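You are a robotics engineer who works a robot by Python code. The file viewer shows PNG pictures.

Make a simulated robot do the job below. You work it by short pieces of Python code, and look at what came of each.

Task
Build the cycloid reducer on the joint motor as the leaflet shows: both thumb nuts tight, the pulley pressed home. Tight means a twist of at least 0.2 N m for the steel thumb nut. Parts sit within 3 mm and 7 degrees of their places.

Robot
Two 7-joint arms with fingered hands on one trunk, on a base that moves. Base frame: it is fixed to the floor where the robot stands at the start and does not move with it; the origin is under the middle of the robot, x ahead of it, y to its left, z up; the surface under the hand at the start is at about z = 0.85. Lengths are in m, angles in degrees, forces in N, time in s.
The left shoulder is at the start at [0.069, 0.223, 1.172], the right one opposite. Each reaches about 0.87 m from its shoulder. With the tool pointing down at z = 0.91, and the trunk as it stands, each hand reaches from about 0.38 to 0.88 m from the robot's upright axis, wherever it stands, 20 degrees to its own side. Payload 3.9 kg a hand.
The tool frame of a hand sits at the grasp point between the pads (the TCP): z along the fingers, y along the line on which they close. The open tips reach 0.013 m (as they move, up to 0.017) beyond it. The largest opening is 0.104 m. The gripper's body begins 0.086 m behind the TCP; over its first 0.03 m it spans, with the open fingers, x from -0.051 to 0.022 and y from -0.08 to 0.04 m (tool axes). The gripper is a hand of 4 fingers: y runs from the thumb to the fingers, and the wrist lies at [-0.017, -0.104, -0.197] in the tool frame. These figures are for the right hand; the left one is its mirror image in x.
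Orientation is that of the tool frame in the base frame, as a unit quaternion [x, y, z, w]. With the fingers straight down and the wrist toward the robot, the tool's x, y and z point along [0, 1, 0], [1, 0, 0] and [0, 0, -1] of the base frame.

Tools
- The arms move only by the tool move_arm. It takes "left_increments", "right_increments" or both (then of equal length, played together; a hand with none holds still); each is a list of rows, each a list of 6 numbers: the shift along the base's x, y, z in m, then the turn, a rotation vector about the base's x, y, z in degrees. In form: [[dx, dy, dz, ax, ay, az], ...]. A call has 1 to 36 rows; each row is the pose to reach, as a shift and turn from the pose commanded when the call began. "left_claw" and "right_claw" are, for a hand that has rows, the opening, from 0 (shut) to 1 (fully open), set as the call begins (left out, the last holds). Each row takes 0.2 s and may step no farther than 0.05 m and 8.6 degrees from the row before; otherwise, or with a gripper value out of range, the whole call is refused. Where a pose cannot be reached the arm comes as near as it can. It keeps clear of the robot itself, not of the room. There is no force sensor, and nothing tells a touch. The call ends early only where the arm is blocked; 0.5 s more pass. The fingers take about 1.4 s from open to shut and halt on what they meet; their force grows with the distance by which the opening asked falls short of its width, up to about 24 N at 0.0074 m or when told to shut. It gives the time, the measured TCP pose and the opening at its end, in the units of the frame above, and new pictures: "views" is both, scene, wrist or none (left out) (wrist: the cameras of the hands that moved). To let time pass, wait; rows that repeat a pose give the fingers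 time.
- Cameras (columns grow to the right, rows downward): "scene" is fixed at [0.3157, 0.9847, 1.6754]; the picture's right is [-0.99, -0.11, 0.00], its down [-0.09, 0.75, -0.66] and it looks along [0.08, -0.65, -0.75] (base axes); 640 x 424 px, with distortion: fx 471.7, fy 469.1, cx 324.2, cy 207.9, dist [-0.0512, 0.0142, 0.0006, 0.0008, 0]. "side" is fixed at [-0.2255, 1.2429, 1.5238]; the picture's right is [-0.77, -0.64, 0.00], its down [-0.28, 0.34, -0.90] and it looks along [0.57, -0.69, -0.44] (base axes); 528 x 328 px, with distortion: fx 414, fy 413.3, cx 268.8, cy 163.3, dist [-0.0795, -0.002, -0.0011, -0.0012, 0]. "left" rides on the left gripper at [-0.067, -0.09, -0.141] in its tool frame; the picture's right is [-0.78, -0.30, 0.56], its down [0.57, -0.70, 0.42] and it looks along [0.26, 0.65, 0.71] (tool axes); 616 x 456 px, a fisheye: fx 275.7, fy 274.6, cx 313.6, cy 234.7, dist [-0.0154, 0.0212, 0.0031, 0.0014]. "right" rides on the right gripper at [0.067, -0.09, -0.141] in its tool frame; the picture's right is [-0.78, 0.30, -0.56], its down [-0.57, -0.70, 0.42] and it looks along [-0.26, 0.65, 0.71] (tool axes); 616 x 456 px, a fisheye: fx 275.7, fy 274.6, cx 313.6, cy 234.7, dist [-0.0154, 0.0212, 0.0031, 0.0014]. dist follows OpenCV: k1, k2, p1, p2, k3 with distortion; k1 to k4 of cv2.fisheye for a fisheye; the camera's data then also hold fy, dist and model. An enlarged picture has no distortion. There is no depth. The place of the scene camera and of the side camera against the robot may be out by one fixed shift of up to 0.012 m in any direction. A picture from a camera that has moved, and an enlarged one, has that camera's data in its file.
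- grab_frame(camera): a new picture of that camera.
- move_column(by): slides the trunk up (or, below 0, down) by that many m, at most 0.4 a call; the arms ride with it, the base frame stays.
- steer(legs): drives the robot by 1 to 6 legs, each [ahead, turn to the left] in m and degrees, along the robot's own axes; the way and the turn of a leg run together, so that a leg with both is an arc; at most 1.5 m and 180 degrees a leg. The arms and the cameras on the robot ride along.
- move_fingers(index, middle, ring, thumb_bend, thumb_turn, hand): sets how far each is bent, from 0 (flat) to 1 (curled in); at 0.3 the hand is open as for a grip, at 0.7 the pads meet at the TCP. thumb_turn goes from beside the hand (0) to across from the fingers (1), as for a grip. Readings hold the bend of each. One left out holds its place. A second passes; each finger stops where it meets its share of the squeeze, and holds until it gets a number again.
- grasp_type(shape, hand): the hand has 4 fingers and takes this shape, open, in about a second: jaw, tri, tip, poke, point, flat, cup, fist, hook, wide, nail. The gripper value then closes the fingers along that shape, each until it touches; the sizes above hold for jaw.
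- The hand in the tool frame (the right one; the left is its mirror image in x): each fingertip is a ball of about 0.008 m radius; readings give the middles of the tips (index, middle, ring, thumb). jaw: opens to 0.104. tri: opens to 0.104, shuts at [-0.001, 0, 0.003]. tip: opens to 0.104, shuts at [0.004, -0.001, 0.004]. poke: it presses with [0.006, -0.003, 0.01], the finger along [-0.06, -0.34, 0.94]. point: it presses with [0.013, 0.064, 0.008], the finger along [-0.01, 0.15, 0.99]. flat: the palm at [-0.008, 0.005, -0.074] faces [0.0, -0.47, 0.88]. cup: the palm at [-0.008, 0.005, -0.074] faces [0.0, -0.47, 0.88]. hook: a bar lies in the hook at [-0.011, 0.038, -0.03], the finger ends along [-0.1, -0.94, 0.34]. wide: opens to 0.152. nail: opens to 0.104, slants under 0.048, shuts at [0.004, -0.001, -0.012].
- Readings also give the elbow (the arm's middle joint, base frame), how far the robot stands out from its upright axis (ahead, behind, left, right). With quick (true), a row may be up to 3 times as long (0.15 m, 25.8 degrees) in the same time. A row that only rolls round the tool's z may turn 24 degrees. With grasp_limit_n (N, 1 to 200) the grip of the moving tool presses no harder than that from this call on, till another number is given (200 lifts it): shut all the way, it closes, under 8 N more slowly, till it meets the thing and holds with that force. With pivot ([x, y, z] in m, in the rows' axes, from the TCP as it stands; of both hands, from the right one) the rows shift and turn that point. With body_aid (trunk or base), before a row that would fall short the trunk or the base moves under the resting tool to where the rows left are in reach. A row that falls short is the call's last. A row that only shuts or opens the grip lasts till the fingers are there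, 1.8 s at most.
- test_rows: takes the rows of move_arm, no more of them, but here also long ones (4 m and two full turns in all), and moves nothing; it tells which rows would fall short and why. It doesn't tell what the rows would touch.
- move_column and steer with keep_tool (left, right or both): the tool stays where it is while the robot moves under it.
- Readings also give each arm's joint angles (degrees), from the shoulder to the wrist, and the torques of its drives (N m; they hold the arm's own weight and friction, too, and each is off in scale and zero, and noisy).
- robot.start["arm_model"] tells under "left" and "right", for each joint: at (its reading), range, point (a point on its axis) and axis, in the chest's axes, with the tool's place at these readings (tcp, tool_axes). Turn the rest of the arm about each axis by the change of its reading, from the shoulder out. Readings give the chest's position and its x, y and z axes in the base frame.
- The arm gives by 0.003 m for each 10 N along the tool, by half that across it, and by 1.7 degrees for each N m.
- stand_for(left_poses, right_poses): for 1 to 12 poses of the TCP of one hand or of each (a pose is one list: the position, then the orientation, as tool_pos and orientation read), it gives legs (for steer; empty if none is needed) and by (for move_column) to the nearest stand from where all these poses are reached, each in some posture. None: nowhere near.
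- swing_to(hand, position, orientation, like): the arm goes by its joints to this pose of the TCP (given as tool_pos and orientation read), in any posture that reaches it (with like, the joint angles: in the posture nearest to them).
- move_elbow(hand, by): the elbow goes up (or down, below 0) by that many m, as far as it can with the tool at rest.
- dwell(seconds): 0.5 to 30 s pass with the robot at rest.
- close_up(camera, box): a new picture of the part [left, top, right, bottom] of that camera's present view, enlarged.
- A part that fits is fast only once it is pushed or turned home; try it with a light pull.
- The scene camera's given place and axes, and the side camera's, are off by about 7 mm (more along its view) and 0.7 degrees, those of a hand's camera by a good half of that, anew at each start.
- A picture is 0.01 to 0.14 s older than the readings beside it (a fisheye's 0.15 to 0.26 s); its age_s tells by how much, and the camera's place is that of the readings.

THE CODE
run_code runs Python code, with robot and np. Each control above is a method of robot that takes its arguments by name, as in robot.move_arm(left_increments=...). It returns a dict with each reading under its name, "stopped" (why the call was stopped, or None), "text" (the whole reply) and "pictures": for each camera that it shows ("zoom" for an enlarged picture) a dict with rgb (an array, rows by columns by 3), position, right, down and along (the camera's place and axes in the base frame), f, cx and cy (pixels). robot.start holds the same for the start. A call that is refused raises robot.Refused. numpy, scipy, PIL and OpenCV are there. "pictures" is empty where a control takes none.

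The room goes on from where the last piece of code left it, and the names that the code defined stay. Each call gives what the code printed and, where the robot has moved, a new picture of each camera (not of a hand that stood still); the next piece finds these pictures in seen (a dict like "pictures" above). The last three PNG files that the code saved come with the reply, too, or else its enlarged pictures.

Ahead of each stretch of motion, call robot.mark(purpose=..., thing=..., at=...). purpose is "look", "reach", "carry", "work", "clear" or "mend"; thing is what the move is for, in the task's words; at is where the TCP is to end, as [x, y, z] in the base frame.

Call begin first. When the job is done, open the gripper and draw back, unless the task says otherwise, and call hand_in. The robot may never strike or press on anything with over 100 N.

Request:
begin()

```text
The code runs in /workdir/runs/start0.
time: 0.0
left_tool_pos: [0.4127, 0.4527, 1.2216]
left_orientation: [0.707, 0.707, 0.001, 0.001]
left_grip_width: 0.1036
left_shape: jaw
left_bend: [0.3, 0.3, 0.3, 0.3, 0.98]
left_fingertips: [[-0.0118, 0.0592, 0.0029], [0.011, 0.061, 0.004], [0.035, 0.0607, -0.0001], [-0.0001, -0.0605, 0.0005]]
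left_joint angles: [-2.8, 81.1, 51.8, 119.6, 90.3, -103.3, 22.6]
left_joint torques: [6.23, 12.23, 8.17, -1.18, -0.94, 0.85, 0.01]
left_elbow: [0.0816, 0.5144, 1.1487]
right_tool_pos: [0.5013, 0.0728, 1.125]
right_orientation: [0.707, 0.707, 0.0, 0.0]
right_grip_width: 0.1035
right_shape: jaw
right_bend: [0.3, 0.3, 0.3, 0.3, 0.98]
right_fingertips: [[0.0119, 0.0592, 0.0026], [-0.0106, 0.06, 0.0034], [-0.0345, 0.0589, 0.0001], [-0.0006, -0.0601, 0.0009]]
right_joint angles: [100.4, 40.5, -63.9, 96.6, -108.7, 93.4, -104.5]
right_joint torques: [16.79, 3.75, 8.99, -2.52, 0.19, -0.08, 0.13]
right_elbow: [0.3596, -0.2838, 1.2818]
trunk travel left (down, up): [-0.625, 0.315]
robot x, y, heading: [-0.0005, 0.0026, -0.0]
stands out: [0.577, 0.235, 0.578, 0.345]
chest position: [-0.0009, 0.0002, 1.1723]
chest axes: [[1.0, 0.0, -0.0002], [0.0, 1.0, -0.0002], [0.0002, 0.0002, 1.0]]
at 0 s; pictures: scene, right, left, side
```

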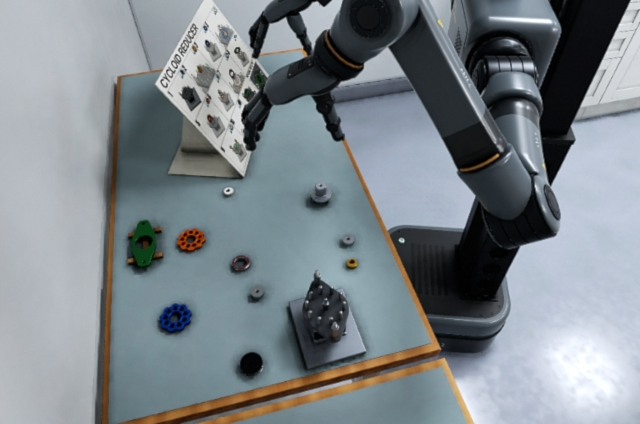

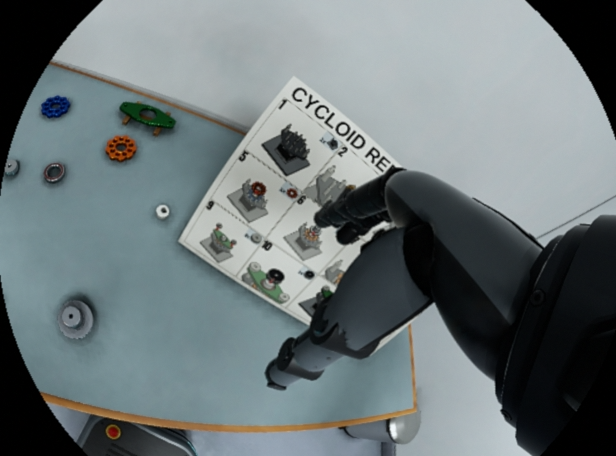

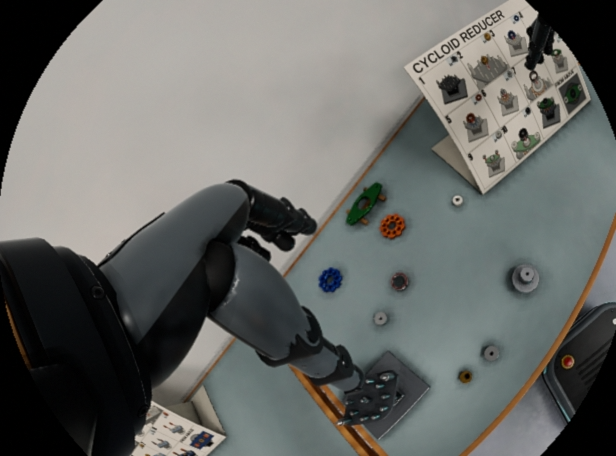

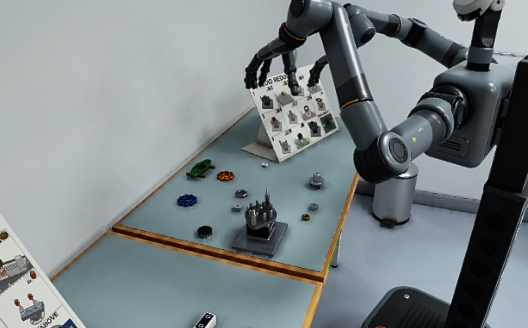

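```python
import numpy as np
from PIL import Image
print(robot.start.keys())
for k,v in robot.start['pictures'].items():
    print(k,{kk:(vv if kk!='rgb' else vv.shape) for kk,vv in v.items()})
r=robot.close_up(camera='left',box=[400,0,610,200])
Image.fromarray(r['pictures']['zoom']['rgb']).save('a.png')
print(r['text'])
r=robot.close_up(camera='right',box=[170,70,400,340])
Image.fromarray(r['pictures']['zoom']['rgb']).save('b.png')
r=robot.close_up(camera='side',box=[245,60,345,170])
Image.fromarray(r['pictures']['zoom']['rgb']).save('c.png')
```

```text
dict_keys(['stopped', 'text', 'time', 'left_tool_pos', 'left_orientation', 'left_grip_width', 'left_shape', 'left_bend', 'left_fingertips', 'left_joint angles', 'left_joint torques', 'left_elbow', 'right_tool_pos', 'right_orientation', 'right_grip_width', 'right_shape', 'right_bend', 'right_fingertips', 'right_joint angles', 'right_joint torques', 'right_elbow', 'trunk travel left (down, up)', 'robot x, y, heading', 'stands out', 'chest position', 'chest axes', 'pictures', 'arm_model'])
scene {'position': array([0.3157, 0.9847, 1.6754]), 'right': array([-0.9934, -0.1145,  0.    ]), 'down': array([-0.0862,  0.7482, -0.6579]), 'along': array([ 0.0753, -0.6535, -0.7531]), 'f': 471.7, 'cx': 324.2, 'cy': 207.9, 'fy': 469.1, 'dist': array([-0.0512,  0.0142,  0.0006,  0.0008,  0.    ]), 'model': 'radial', 'age_s': 0.025, 'rgb': (424, 640, 3)}
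right {'position': array([0.4092, 0.139 , 1.2659]), 'right': array([ 0.297 , -0.7759,  0.5567]), 'down': array([-0.7008, -0.5731, -0.4249]), 'along': array([ 0.6486, -0.264 , -0.7138]), 'f': 275.7, 'cx': 313.6, 'cy': 234.7, 'fy': 274.6, 'dist': array([-0.0154,  0.0212,  0.0031,  0.0014]), 'model': 'fisheye', 'age_s': 0.236, 'rgb': (456, 616, 3)}
left {'position': array([0.3223, 0.387 , 1.363 ]), 'right': array([-0.2981, -0.7754, -0.5567]), 'down': array([-0.7012,  0.5736, -0.4236]), 'along': array([ 0.6477,  0.2641, -0.7147]), 'f': 275.7, 'cx': 313.6, 'cy': 234.7, 'fy': 274.6, 'dist': array([-0.0154,  0.0212,  0.0031,  0.0014]), 'model': 'fisheye', 'age_s': 0.184, 'rgb': (456, 616, 3)}
side {'position': array([-0.2255,  1.2429,  1.5238]), 'right': array([-0.768 , -0.6405,  0.    ]), 'down': array([-0.2841,  0.3406, -0.8963]), 'along': array([ 0.574 , -0.6883, -0.4435]), 'f': 414.0, 'cx': 268.8, 'cy': 163.3, 'fy': 413.3, 'dist': array([-0.0795, -0.002 , -0.0011, -0.0012,  0.    ]), 'model': 'radial', 'age_s': 0.04, 'rgb': (328, 528, 3)}
1.11 times; it has an f, cx and cy of its own
at 0 s; pictures: a.png, b.png, c.png
```

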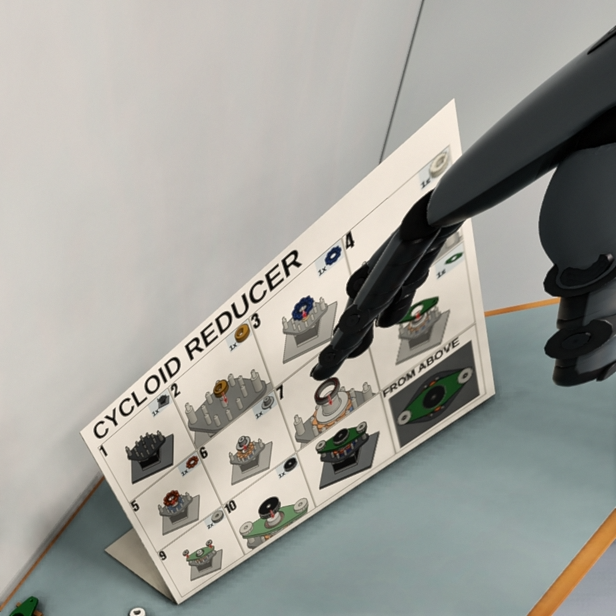

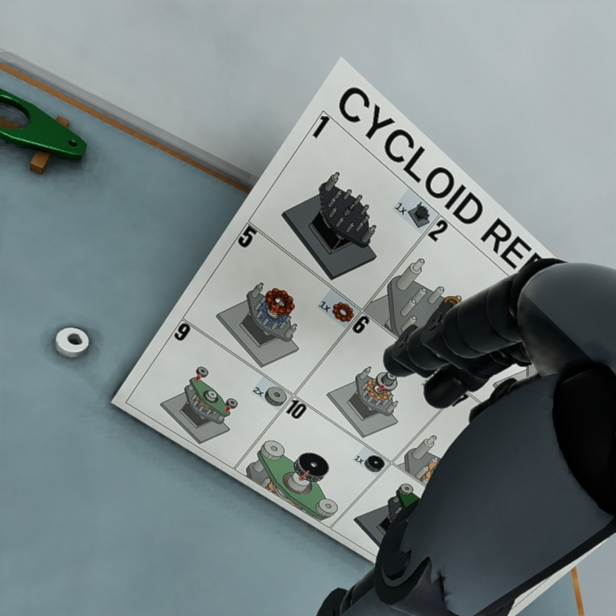

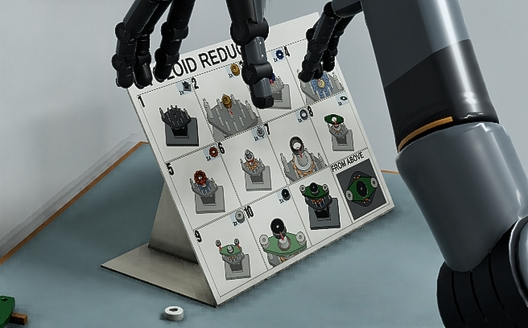

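```python
def zoom(cam,box,name=None):
    r=robot.close_up(camera=cam,box=[int(b) for b in box])
    p=r['pictures']['zoom']
    if name: Image.fromarray(p['rgb']).save(name)
    return p
def sheet(ps,name,cols=2):
    ims=[p['rgb'] if isinstance(p,dict) else p for p in ps]
    h=max(i.shape[0] for i in ims); w=max(i.shape[1] for i in ims)
    rows=(len(ims)+cols-1)//cols
    S=np.zeros((rows*h,cols*w,3),np.uint8)
    for k,i in enumerate(ims):
        S[(k//cols)*h:(k//cols)*h+i.shape[0],(k%cols)*w:(k%cols)*w+i.shape[1]]=i
    Image.fromarray(S).save(name)
ps=[zoom('left',b) for b in ([425,50,485,110],[460,25,520,85],[495,10,555,70],[530,0,590,60])]
sheet(ps,'a.png')
ps=[zoom('left',b) for b in ([450,90,510,150],[480,70,540,130],[510,55,570,115],[535,35,595,95])]
sheet(ps,'b.png')
ps=[zoom('left',b) for b in ([465,130,525,190],[495,110,555,170],[520,85,580,145],[545,65,605,125])]
sheet(ps,'c.png')
```

```text
at 0 s; pictures: a.png, b.png, c.png
```

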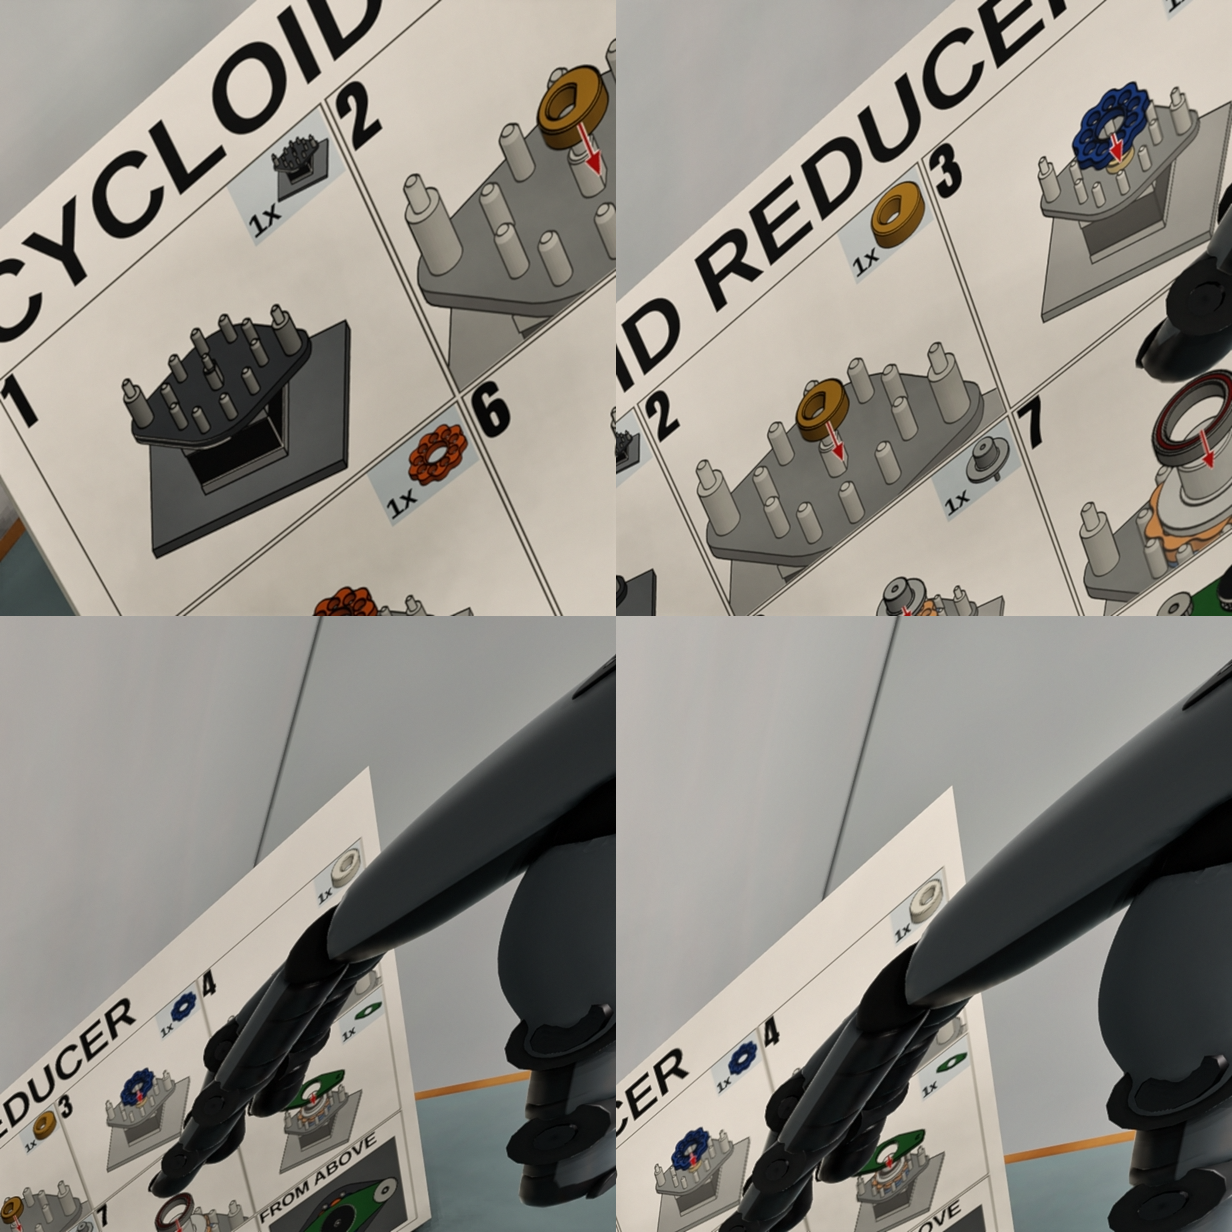

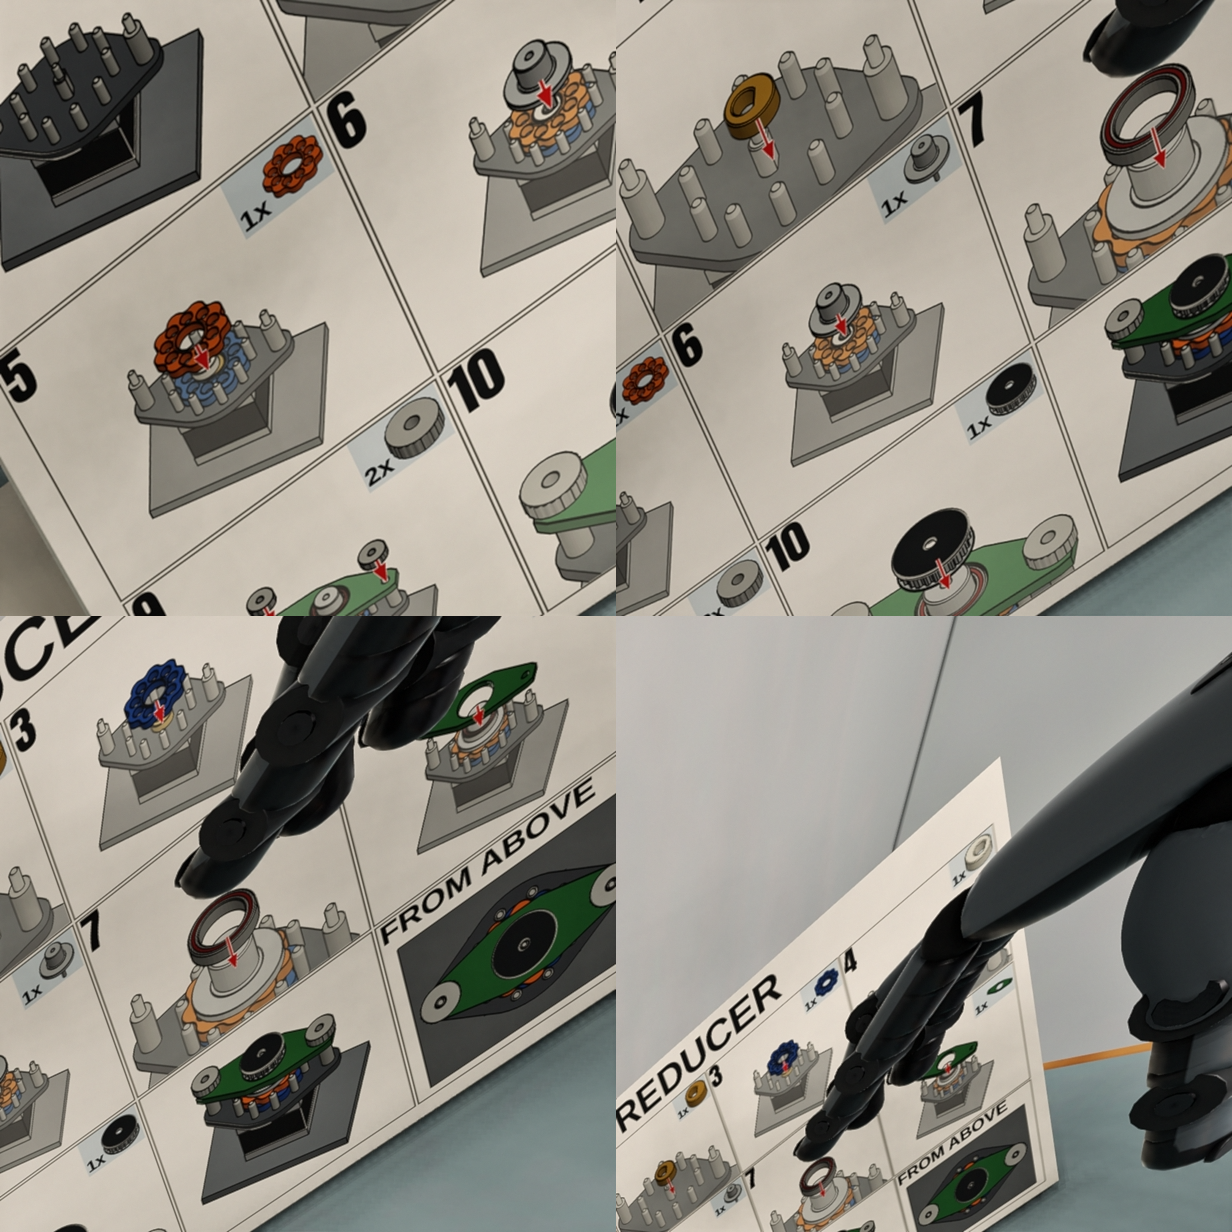

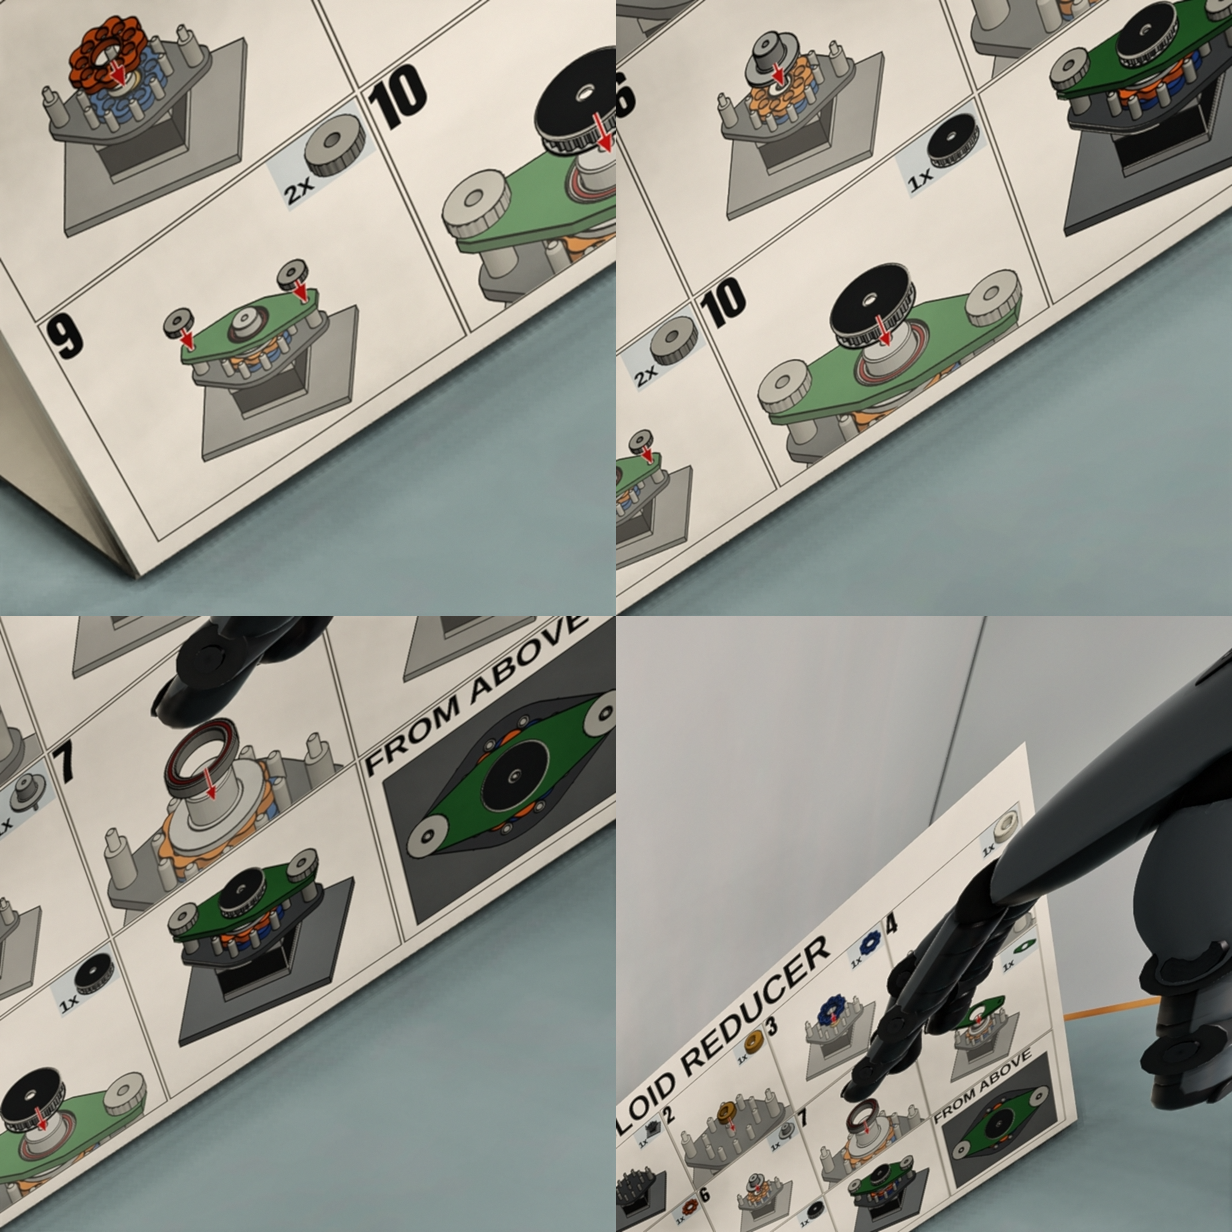

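```python
ps=[zoom('scene',b) for b in ([280,260,380,375],[300,260,360,330],[330,225,370,275],[295,175,345,215])]
sheet(ps,'a.png')
ps=[zoom('scene',b) for b in ([115,210,175,275],[165,220,215,260],[150,295,200,340],[220,245,280,310])]
sheet(ps,'b.png')
ps=[zoom('scene',b) for b in ([210,178,246,204],[230,345,275,382])]+[zoom('side',b) for b in ([225,180,300,260],[300,165,335,225])]
sheet(ps,'c.png')
```

```text
at 0 s; pictures: a.png, b.png, c.png
```

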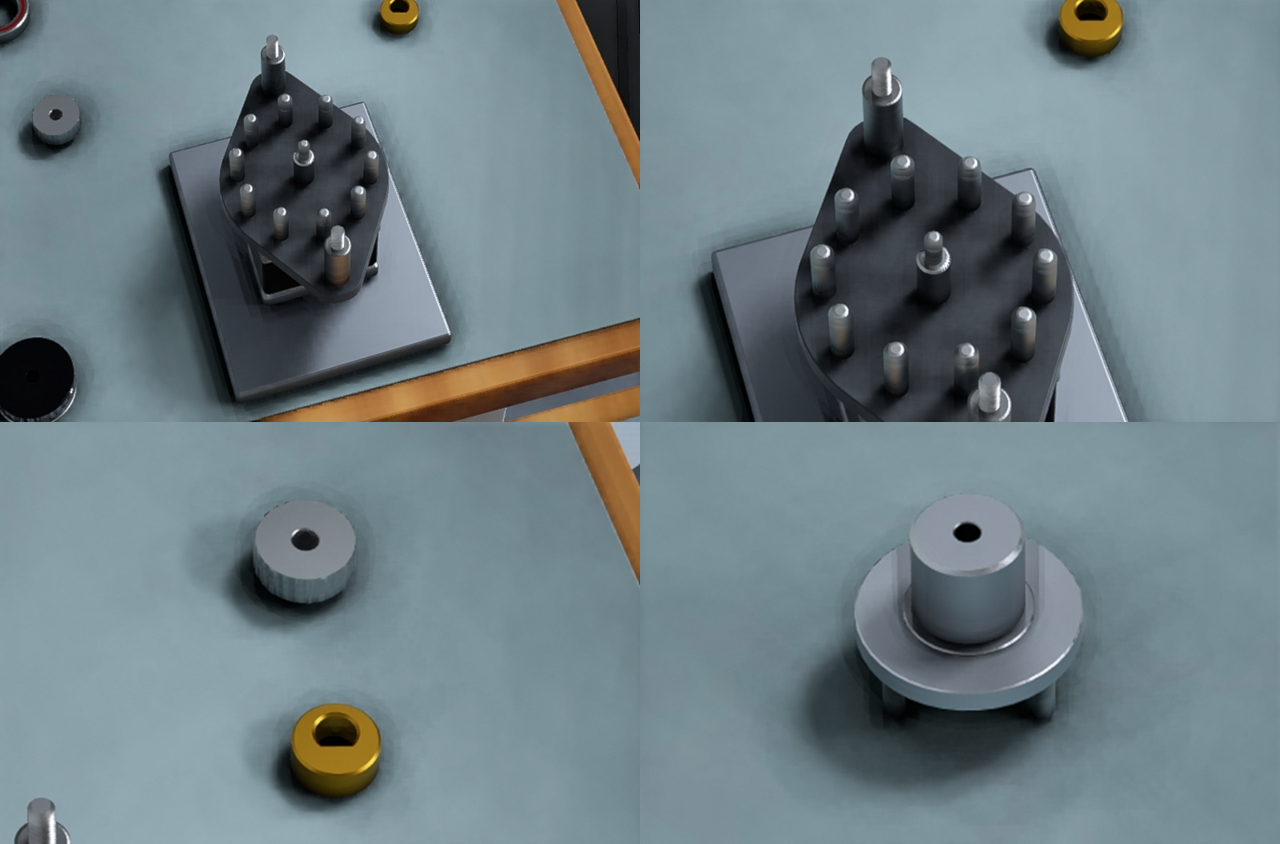

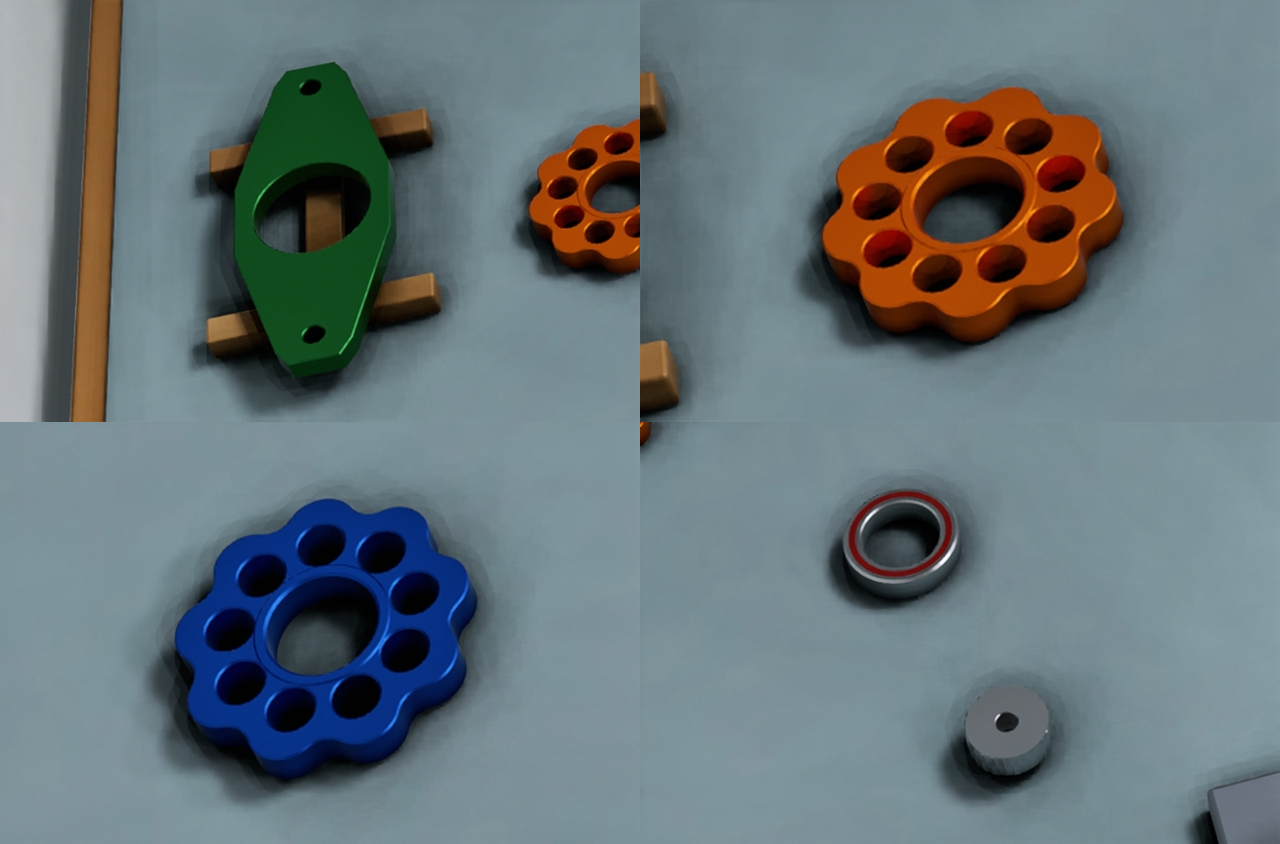

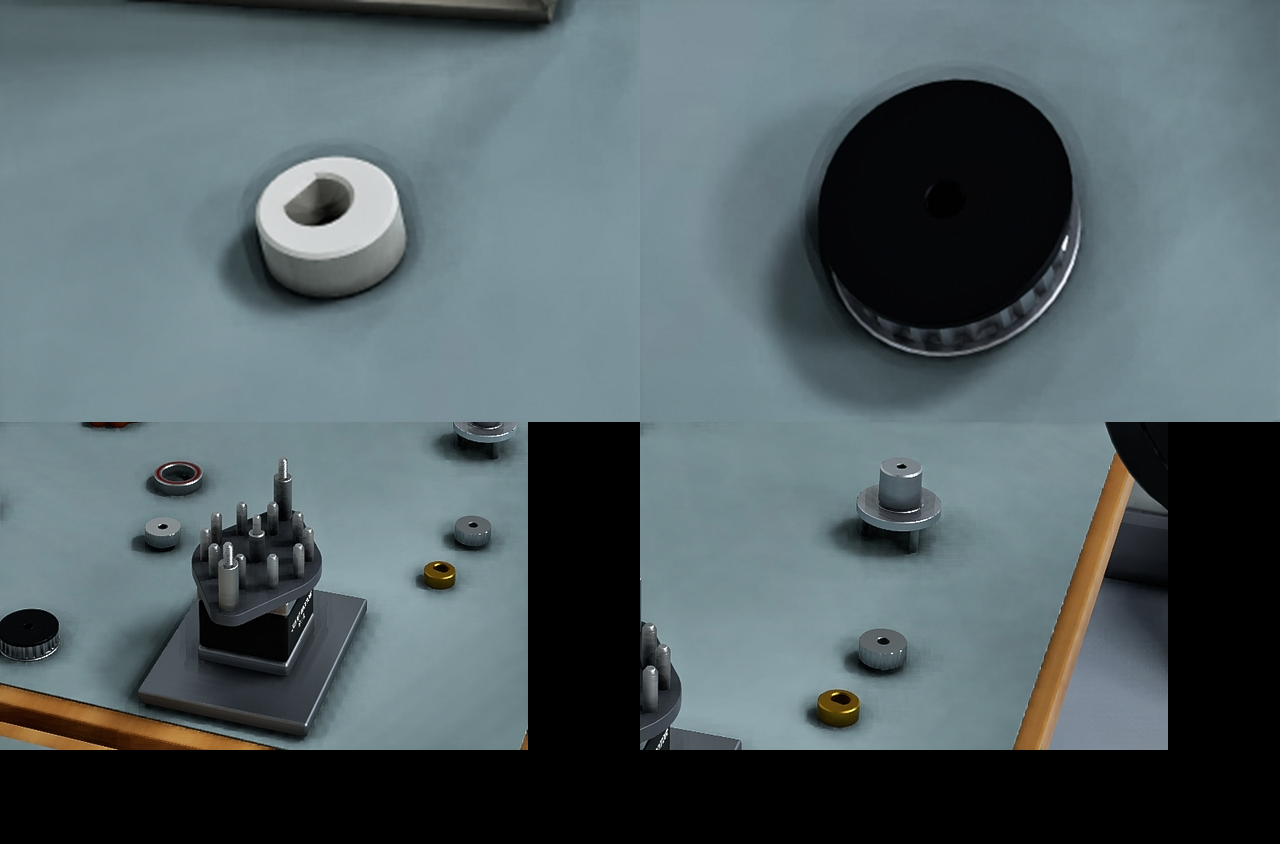

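```python
p=zoom('left',[335,345,435,445],'a.png')
print({k:v for k,v in p.items() if k!='rgb'}, p['rgb'].shape)
p=zoom('left',[445,335,510,395],'b.png')
print({k:v for k,v in p.items() if k!='rgb'}, p['rgb'].shape)
ps=[zoom('side',b) for b in ([240,190,280,230],[250,198,270,216])]+[zoom('scene',b) for b in ([312,283,338,309],[342,255,362,273])]
for p in ps: print({k:v for k,v in p.items() if k!='rgb'}, p['rgb'].shape)
sheet(ps,'c.png')
print(robot.start['arm_model'])
```

```text
{'position': array([0.3223, 0.387 , 1.363 ]), 'right': array([-0.2981, -0.7754, -0.5567]), 'down': array([-0.7012,  0.5736, -0.4236]), 'along': array([ 0.6477,  0.2641, -0.7147]), 'f': 986.5, 'cx': -30.7, 'cy': -421.0, 'age_s': 0.184} (616, 616, 3)
{'position': array([0.3223, 0.387 , 1.363 ]), 'right': array([-0.2981, -0.7754, -0.5567]), 'down': array([-0.7012,  0.5736, -0.4236]), 'along': array([ 0.6477,  0.2641, -0.7147]), 'f': 1327.5, 'cx': -724.2, 'cy': -518.6, 'age_s': 0.184} (616, 616, 3)
{'position': array([-0.2255,  1.2429,  1.5238]), 'right': array([-0.768 , -0.6405,  0.    ]), 'down': array([-0.2841,  0.3406, -0.8963]), 'along': array([ 0.574 , -0.6883, -0.4435]), 'f': 3383.1, 'cx': 335.9, 'cy': -219.0, 'age_s': 0.04} (328, 528, 3)
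{'position': array([-0.2255,  1.2429,  1.5238]), 'right': array([-0.768 , -0.6405,  0.    ]), 'down': array([-0.2841,  0.3406, -0.8963]), 'along': array([ 0.574 , -0.6883, -0.4435]), 'f': 6169.2, 'cx': 395.3, 'cy': -488.8, 'age_s': 0.04} (328, 528, 3)
{'position': array([0.3157, 0.9847, 1.6754]), 'right': array([-0.9934, -0.1145,  0.    ]), 'down': array([-0.0862,  0.7482, -0.6579]), 'along': array([ 0.0753, -0.6535, -0.7531]), 'f': 7098.7, 'cx': 308.4, 'cy': -1124.6, 'age_s': 0.025} (422, 640, 3)
{'position': array([0.3157, 0.9847, 1.6754]), 'right': array([-0.9934, -0.1145,  0.    ]), 'down': array([-0.0862,  0.7482, -0.6579]), 'along': array([ 0.0753, -0.6535, -0.7531]), 'f': 7098.7, 'cx': -98.7, 'cy': -638.2, 'age_s': 0.025} (422, 640, 3)
{'left': {'at': [-2.83, 81.13, 51.76, 119.59, 90.32, -103.32, 22.62], 'range': [[-66.0, 170.0], [-23.0, 147.0], [-147.0, 147.0], [2.0, 144.0], [-164.0, 164.0], [-115.0, 115.0], [-172.0, 172.0]], 'point': [[0.0698, 0.1533, 0.0001], [0.0688, 0.2228, 0.0001], [0.0669, 0.3085, -0.0132], [0.082, 0.5124, -0.022], [0.1541, 0.4991, 0.064], [0.3071, 0.4691, 0.2462], [0.3402, 0.469, 0.2023]], 'axis': [[0.0, -0.9553, -0.2957], [0.9988, 0.0146, -0.047], [0.0216, -0.9879, 0.1536], [0.7572, -0.0841, -0.6478], [-0.5784, 0.3746, -0.7247], [-0.3078, -0.9229, -0.2313], [-0.6019, 0.0006, 0.7986]], 'slides': [False, False, False, False, False, False, False], 'tcp': [0.4116, 0.4521, 0.0497], 'tool_axes': [[0.0007, 1.0, -0.0002], [1.0, -0.0007, 0.0001], [0.0001, -0.0002, -1.0]]}, 'right': {'at': [100.4, 40.45, -63.89, 96.58, -108.65, 93.39, -104.52], 'range': [[-66.0, 170.0], [-23.0, 147.0], [-147.0, 147.0], [2.0, 144.0], [-164.0, 164.0], [-115.0, 115.0], [-172.0, 172.0]], 'point': [[0.0698, -0.1537, 0.0001], [0.09, -0.2161, 0.0232], [0.1684, -0.2446, 0.0471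], [0.3593, -0.2832, 0.1097], [0.4049, -0.1843, 0.1402], [0.3953, 0.0551, 0.1503], [0.4284, 0.0551, 0.1064]], 'axis': [[0.0, -0.9554, 0.2954], [0.1806, -0.2905, -0.9397], [0.9036, -0.3283, 0.2752], [-0.3332, -0.1348, 0.9332], [0.164, 0.9664, 0.1981], [-0.7732, 0.2506, -0.5826], [0.6019, 0.0004, -0.7986]], 'slides': [False, False, False, False, False, False, False], 'tcp': [0.4997, 0.072, -0.0463], 'tool_axes': [[-0.0003, 1.0, 0.0002], [1.0, 0.0003, 0.0001], [0.0001, 0.0003, -1.0]]}}
at 0 s; pictures: a.png, b.png, c.png
```

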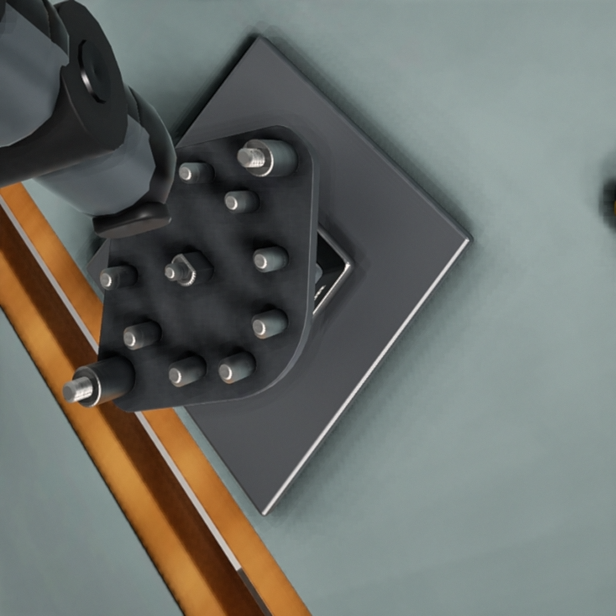

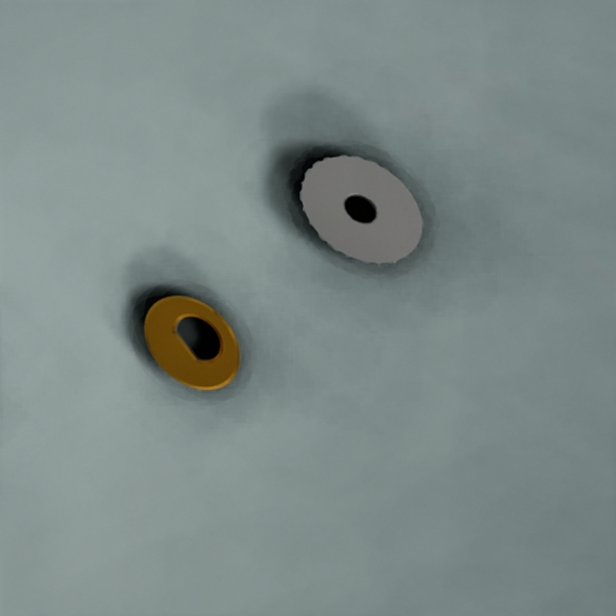

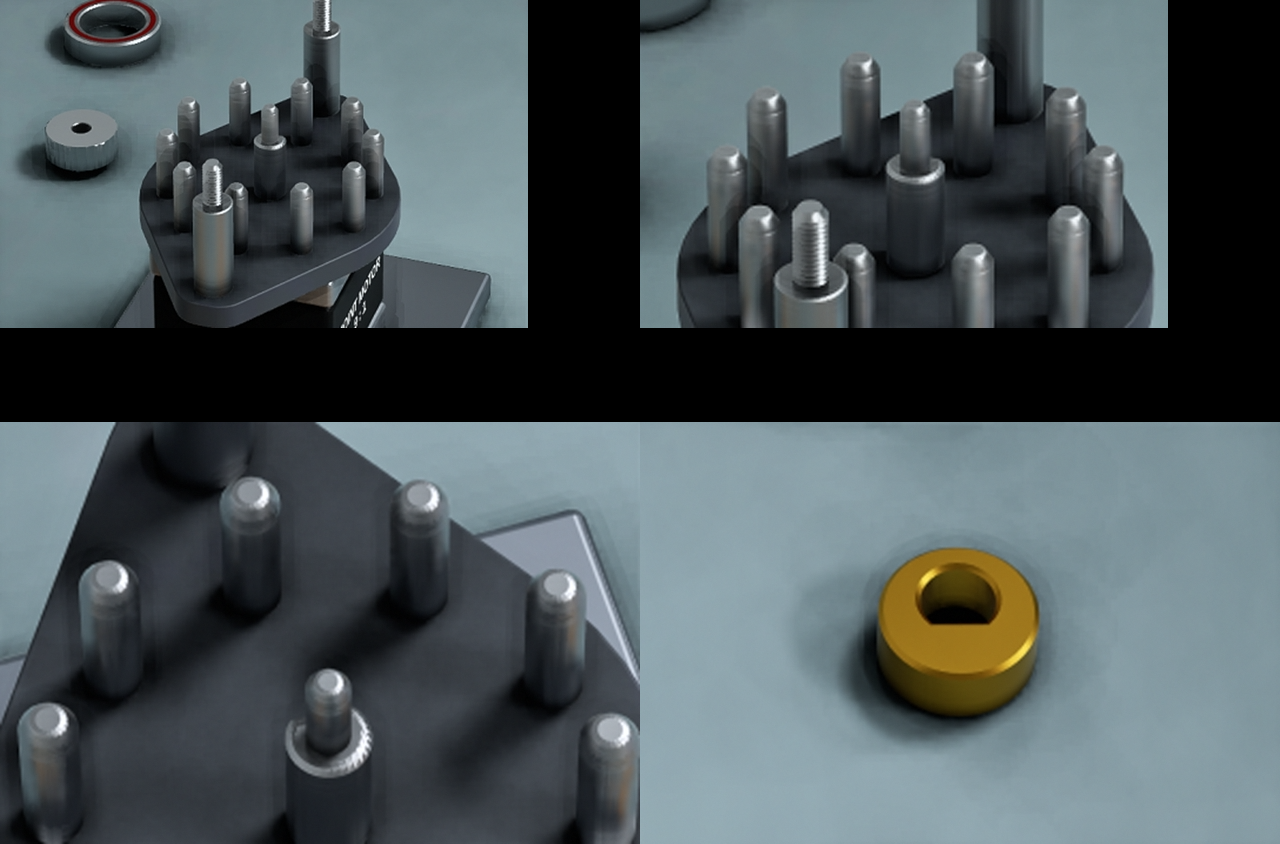

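```python
import cv2, copy, pickle
from scipy.spatial.transform import Rotation as Rot
from scipy.optimize import least_squares
from PIL import ImageDraw
np.set_printoptions(precision=4,suppress=True,linewidth=160)
def camR(p):
    M=np.stack([p['right'],p['down'],p['along']],1).astype(float)
    U,_,Vt=np.linalg.svd(M); return U@Vt
def proj(p,X):
    X=np.atleast_2d(np.asarray(X,float)); c=(X-p['position'])@camR(p)
    m=p.get('model')
    if m=='fisheye':
        r=np.hypot(c[:,0],c[:,1]); th=np.arctan2(r,c[:,2]); k=p['dist']
        td=th*(1+k[0]*th**2+k[1]*th**4+k[2]*th**6+k[3]*th**8); s=td/np.maximum(r,1e-12)
        return np.stack([p['f']*c[:,0]*s+p['cx'],p['fy']*c[:,1]*s+p['cy']],1)
    x=c[:,0]/c[:,2]; y=c[:,1]/c[:,2]
    if m=='radial':
        k1,k2,p1,p2,k3=p['dist']; r2=x*x+y*y; g=1+k1*r2+k2*r2**2+k3*r2**3
        xd=x*g+2*p1*x*y+p2*(r2+2*x*x); yd=y*g+p1*(r2+2*y*y)+2*p2*x*y
        return np.stack([p['f']*xd+p['cx'],p['fy']*yd+p['cy']],1)
    return np.stack([p['f']*x+p['cx'],p['f']*y+p['cy']],1)
def ray(p,uv):
    uv=np.atleast_2d(np.asarray(uv,float)); m=p.get('model')
    if m:
        K=np.array([[p['f'],0,p['cx']],[0,p['fy'],p['cy']],[0,0,1.]])
        if m=='fisheye': n=cv2.fisheye.undistortPoints(uv.reshape(-1,1,2),K,np.array(p['dist'],float)).reshape(-1,2)
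        else: n=cv2.undistortPoints(uv.reshape(-1,1,2),K,np.array(p['dist'],float)).reshape(-1,2)
    else: n=(uv-[p['cx'],p['cy']])/p['f']
    d=np.c_[n,np.ones(len(n))]@camR(p).T
    return d/np.linalg.norm(d,axis=1,keepdims=True)
def onz(p,uv,z):
    d=ray(p,uv); t=(z-p['position'][2])/d[:,2]
    return p['position']+d*t[:,None]
def tri(obs):
    A=np.zeros((3,3)); b=np.zeros(3); L=[]
    for p,uv in obs:
        d=ray(p,uv)[0]; M=np.eye(3)-np.outer(d,d); A+=M; b+=M@p['position']; L.append((M,p['position']))
    X=np.linalg.solve(A,b); return X,np.array([np.linalg.norm(M@(X-o)) for M,o in L])
S0=robot.start['pictures']
pts={'shaft':dict(scene=(325,295),side=(260.5,204)),
 'brass':dict(scene=(352,262),side=(305.5,216),left=(465,376)),
 'nutA':dict(scene=(347.5,239),side=(313.5,206),left=(491.5,353)),
 'nutB':dict(scene=(256,291),side=(237.5,207),left=(380.5,318),right=(10,166)),
 'bearing':dict(scene=(240.5,262),side=(242,193),left=(400,282),right=(54,171)),
 'white':dict(scene=(228,190),side=(265,164),left=(457.5,200),right=(162.5,211)),
 'carrier':dict(scene=(320.5,186),side=(317.5,173),left=(528,274),right=(70,316)),
 'blue':dict(scene=(175,317),side=(187.5,200),left=(330,279),right=(55.5,106)),
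 'orange':dict(scene=(191,239),side=(225.5,175),left=(392.5,226),right=(121.5,147)),
 'green':dict(scene=(144,241),side=(201,166),left=(365,203),right=(147,113)),
 'pulley':dict(scene=(251,362),side=(205,230))}
P0={}
for k,v in pts.items():
    X,e=tri([(S0[c],uv) for c,uv in v.items()]); P0[k]=X; print(k,X,e)
```

```text
shaft [0.3628 0.5689 0.9664] [0.001 0.001]
brass [0.3216 0.4248 0.871 ] [0.0026 0.0018 0.002 ]
nutA [0.3334 0.3682 0.8727] [0.0036 0.0013 0.0035]
nutB [0.5027 0.5123 0.8666] [0.0044 0.0049 0.0067 0.002 ]
bearing [0.5491 0.4447 0.8643] [0.0059 0.0067 0.009  0.0032]
white [0.6226 0.248  0.8658] [0.0076 0.0075 0.0081 0.0038]
carrier [0.4036 0.2481 0.9065] [0.0061 0.0049 0.006  0.0024]
blue [0.6487 0.5805 0.8604] [0.007  0.009  0.0079 0.0027]
orange [0.6709 0.3955 0.8628] [0.007  0.0097 0.0097 0.0035]
green [0.765  0.4195 0.8735] [0.0081 0.0116 0.0112 0.0025]
pulley [0.4794 0.6646 0.8827] [0.0031 0.0031]
at 0 s; pictures: none, as the robot has not moved
```

```python
def zoom_at(cam,X,rad,full=None,name=None):
    """enlarged picture around 3D point X with radius rad (m)"""
    full=full or CUR[cam]
    X=np.asarray(X,float)
    d=X-full['position']; d/=np.linalg.norm(d)
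    a=np.cross(d,[0.3,0.5,0.8]); a/=np.linalg.norm(a); b=np.cross(d,a)
    t=np.linspace(0,2*np.pi,16,endpoint=False)
    uv=proj(full,X+rad*(np.outer(np.cos(t),a)+np.outer(np.sin(t),b)))
    H,W=full['rgb'].shape[:2]
    lo=np.floor(uv.min(0)); hi=np.ceil(uv.max(0))
    c=(lo+hi)/2; s=np.maximum(hi-lo,16)/2
    box=[max(0,c[0]-s[0]),max(0,c[1]-s[1]),min(W,c[0]+s[0]),min(H,c[1]+s[1])]
    return zoom(cam,box,name)
CUR=dict(S0)
def topview(p,C,half,z=None,res=0.0001,n=None):
    """view onto plane z; image up=+x, left=+y"""
    C=np.asarray(C,float); z=C[2] if z is None else z
    n=n or int(round(2*half/res)); res=2*half/n
    ii,jj=np.mgrid[0:n,0:n]
    X=np.stack([C[0]+half-(ii+.5)*res,C[1]+half-(jj+.5)*res,np.full(ii.shape,z)],-1).reshape(-1,3)
    uv=proj(p,X).astype(np.float32).reshape(n,n,2)
    return cv2.remap(p['rgb'],uv[...,0],uv[...,1],cv2.INTER_CUBIC)
Z0={}
for k,X in P0.items():
    rad={'shaft':0.065,'green':0.075,'blue':0.04,'orange':0.04,'carrier':0.04,'pulley':0.035}.get(k,0.027)
    for c in pts[k]:
        Z0[k,c]=zoom_at(c,X,rad)
def small(im,h=330):
    s=h/max(im.shape[:2]); return cv2.resize(im,None,fx=s,fy=s,interpolation=cv2.INTER_AREA)
sheet([Z0[k,c] for k in ['nutB','carrier'] for c in ['scene','side','left','right']],'a.png',cols=4)
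sheet([Z0[k,c] for k in ['white','green'] for c in ['scene','side','left','right']],'b.png',cols=4)
for k,p in Z0.items(): print(k,p['f'],p['rgb'].shape)
```

```text
('shaft', 'scene') 2527.0 (422, 640, 3)
('shaft', 'side') 2600.2 (328, 528, 3)
('brass', 'scene') 7098.7 (422, 640, 3)
('brass', 'side') 6169.2 (328, 528, 3)
('brass', 'left') 2298.0 (616, 616, 3)
('nutA', 'scene') 7098.7 (422, 640, 3)
('nutA', 'side') 6169.2 (328, 528, 3)
('nutA', 'left') 2298.0 (616, 616, 3)
('nutB', 'scene') 6790.1 (422, 640, 3)
('nutB', 'side') 6169.2 (328, 528, 3)
('nutB', 'left') 2298.0 (616, 616, 3)
('nutB', 'right') 335.3 (616, 616, 3)
('bearing', 'scene') 7098.7 (422, 640, 3)
('bearing', 'side') 6169.2 (328, 528, 3)
('bearing', 'left') 2298.0 (616, 616, 3)
('bearing', 'right') 1666.1 (616, 616, 3)
('white', 'scene') 7098.7 (422, 640, 3)
('white', 'side') 6169.2 (328, 528, 3)
('white', 'left') 2298.0 (616, 616, 3)
('white', 'right') 2298.0 (616, 616, 3)
('carrier', 'scene') 5499.0 (422, 640, 3)
('carrier', 'side') 5424.6 (328, 528, 3)
('carrier', 'left') 1689.2 (616, 616, 3)
('carrier', 'right') 889.2 (616, 616, 3)
('blue', 'scene') 4522.4 (422, 640, 3)
('blue', 'side') 4810.8 (328, 528, 3)
('blue', 'left') 2298.0 (616, 616, 3)
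('blue', 'right') 393.3 (616, 616, 3)
('orange', 'scene') 5324.1 (422, 640, 3)
('orange', 'side') 5638.5 (328, 528, 3)
('orange', 'left') 2298.0 (616, 616, 3)
('orange', 'right') 1931.6 (616, 616, 3)
('green', 'scene') 2839.5 (422, 640, 3)
('green', 'side') 3007.9 (328, 528, 3)
('green', 'left') 2298.0 (616, 616, 3)
('green', 'right') 1162.0 (616, 616, 3)
('pulley', 'scene') 4611.4 (422, 640, 3)
('pulley', 'side') 4962.6 (328, 528, 3)
at 0 s; pictures: none, as the robot has not moved
```

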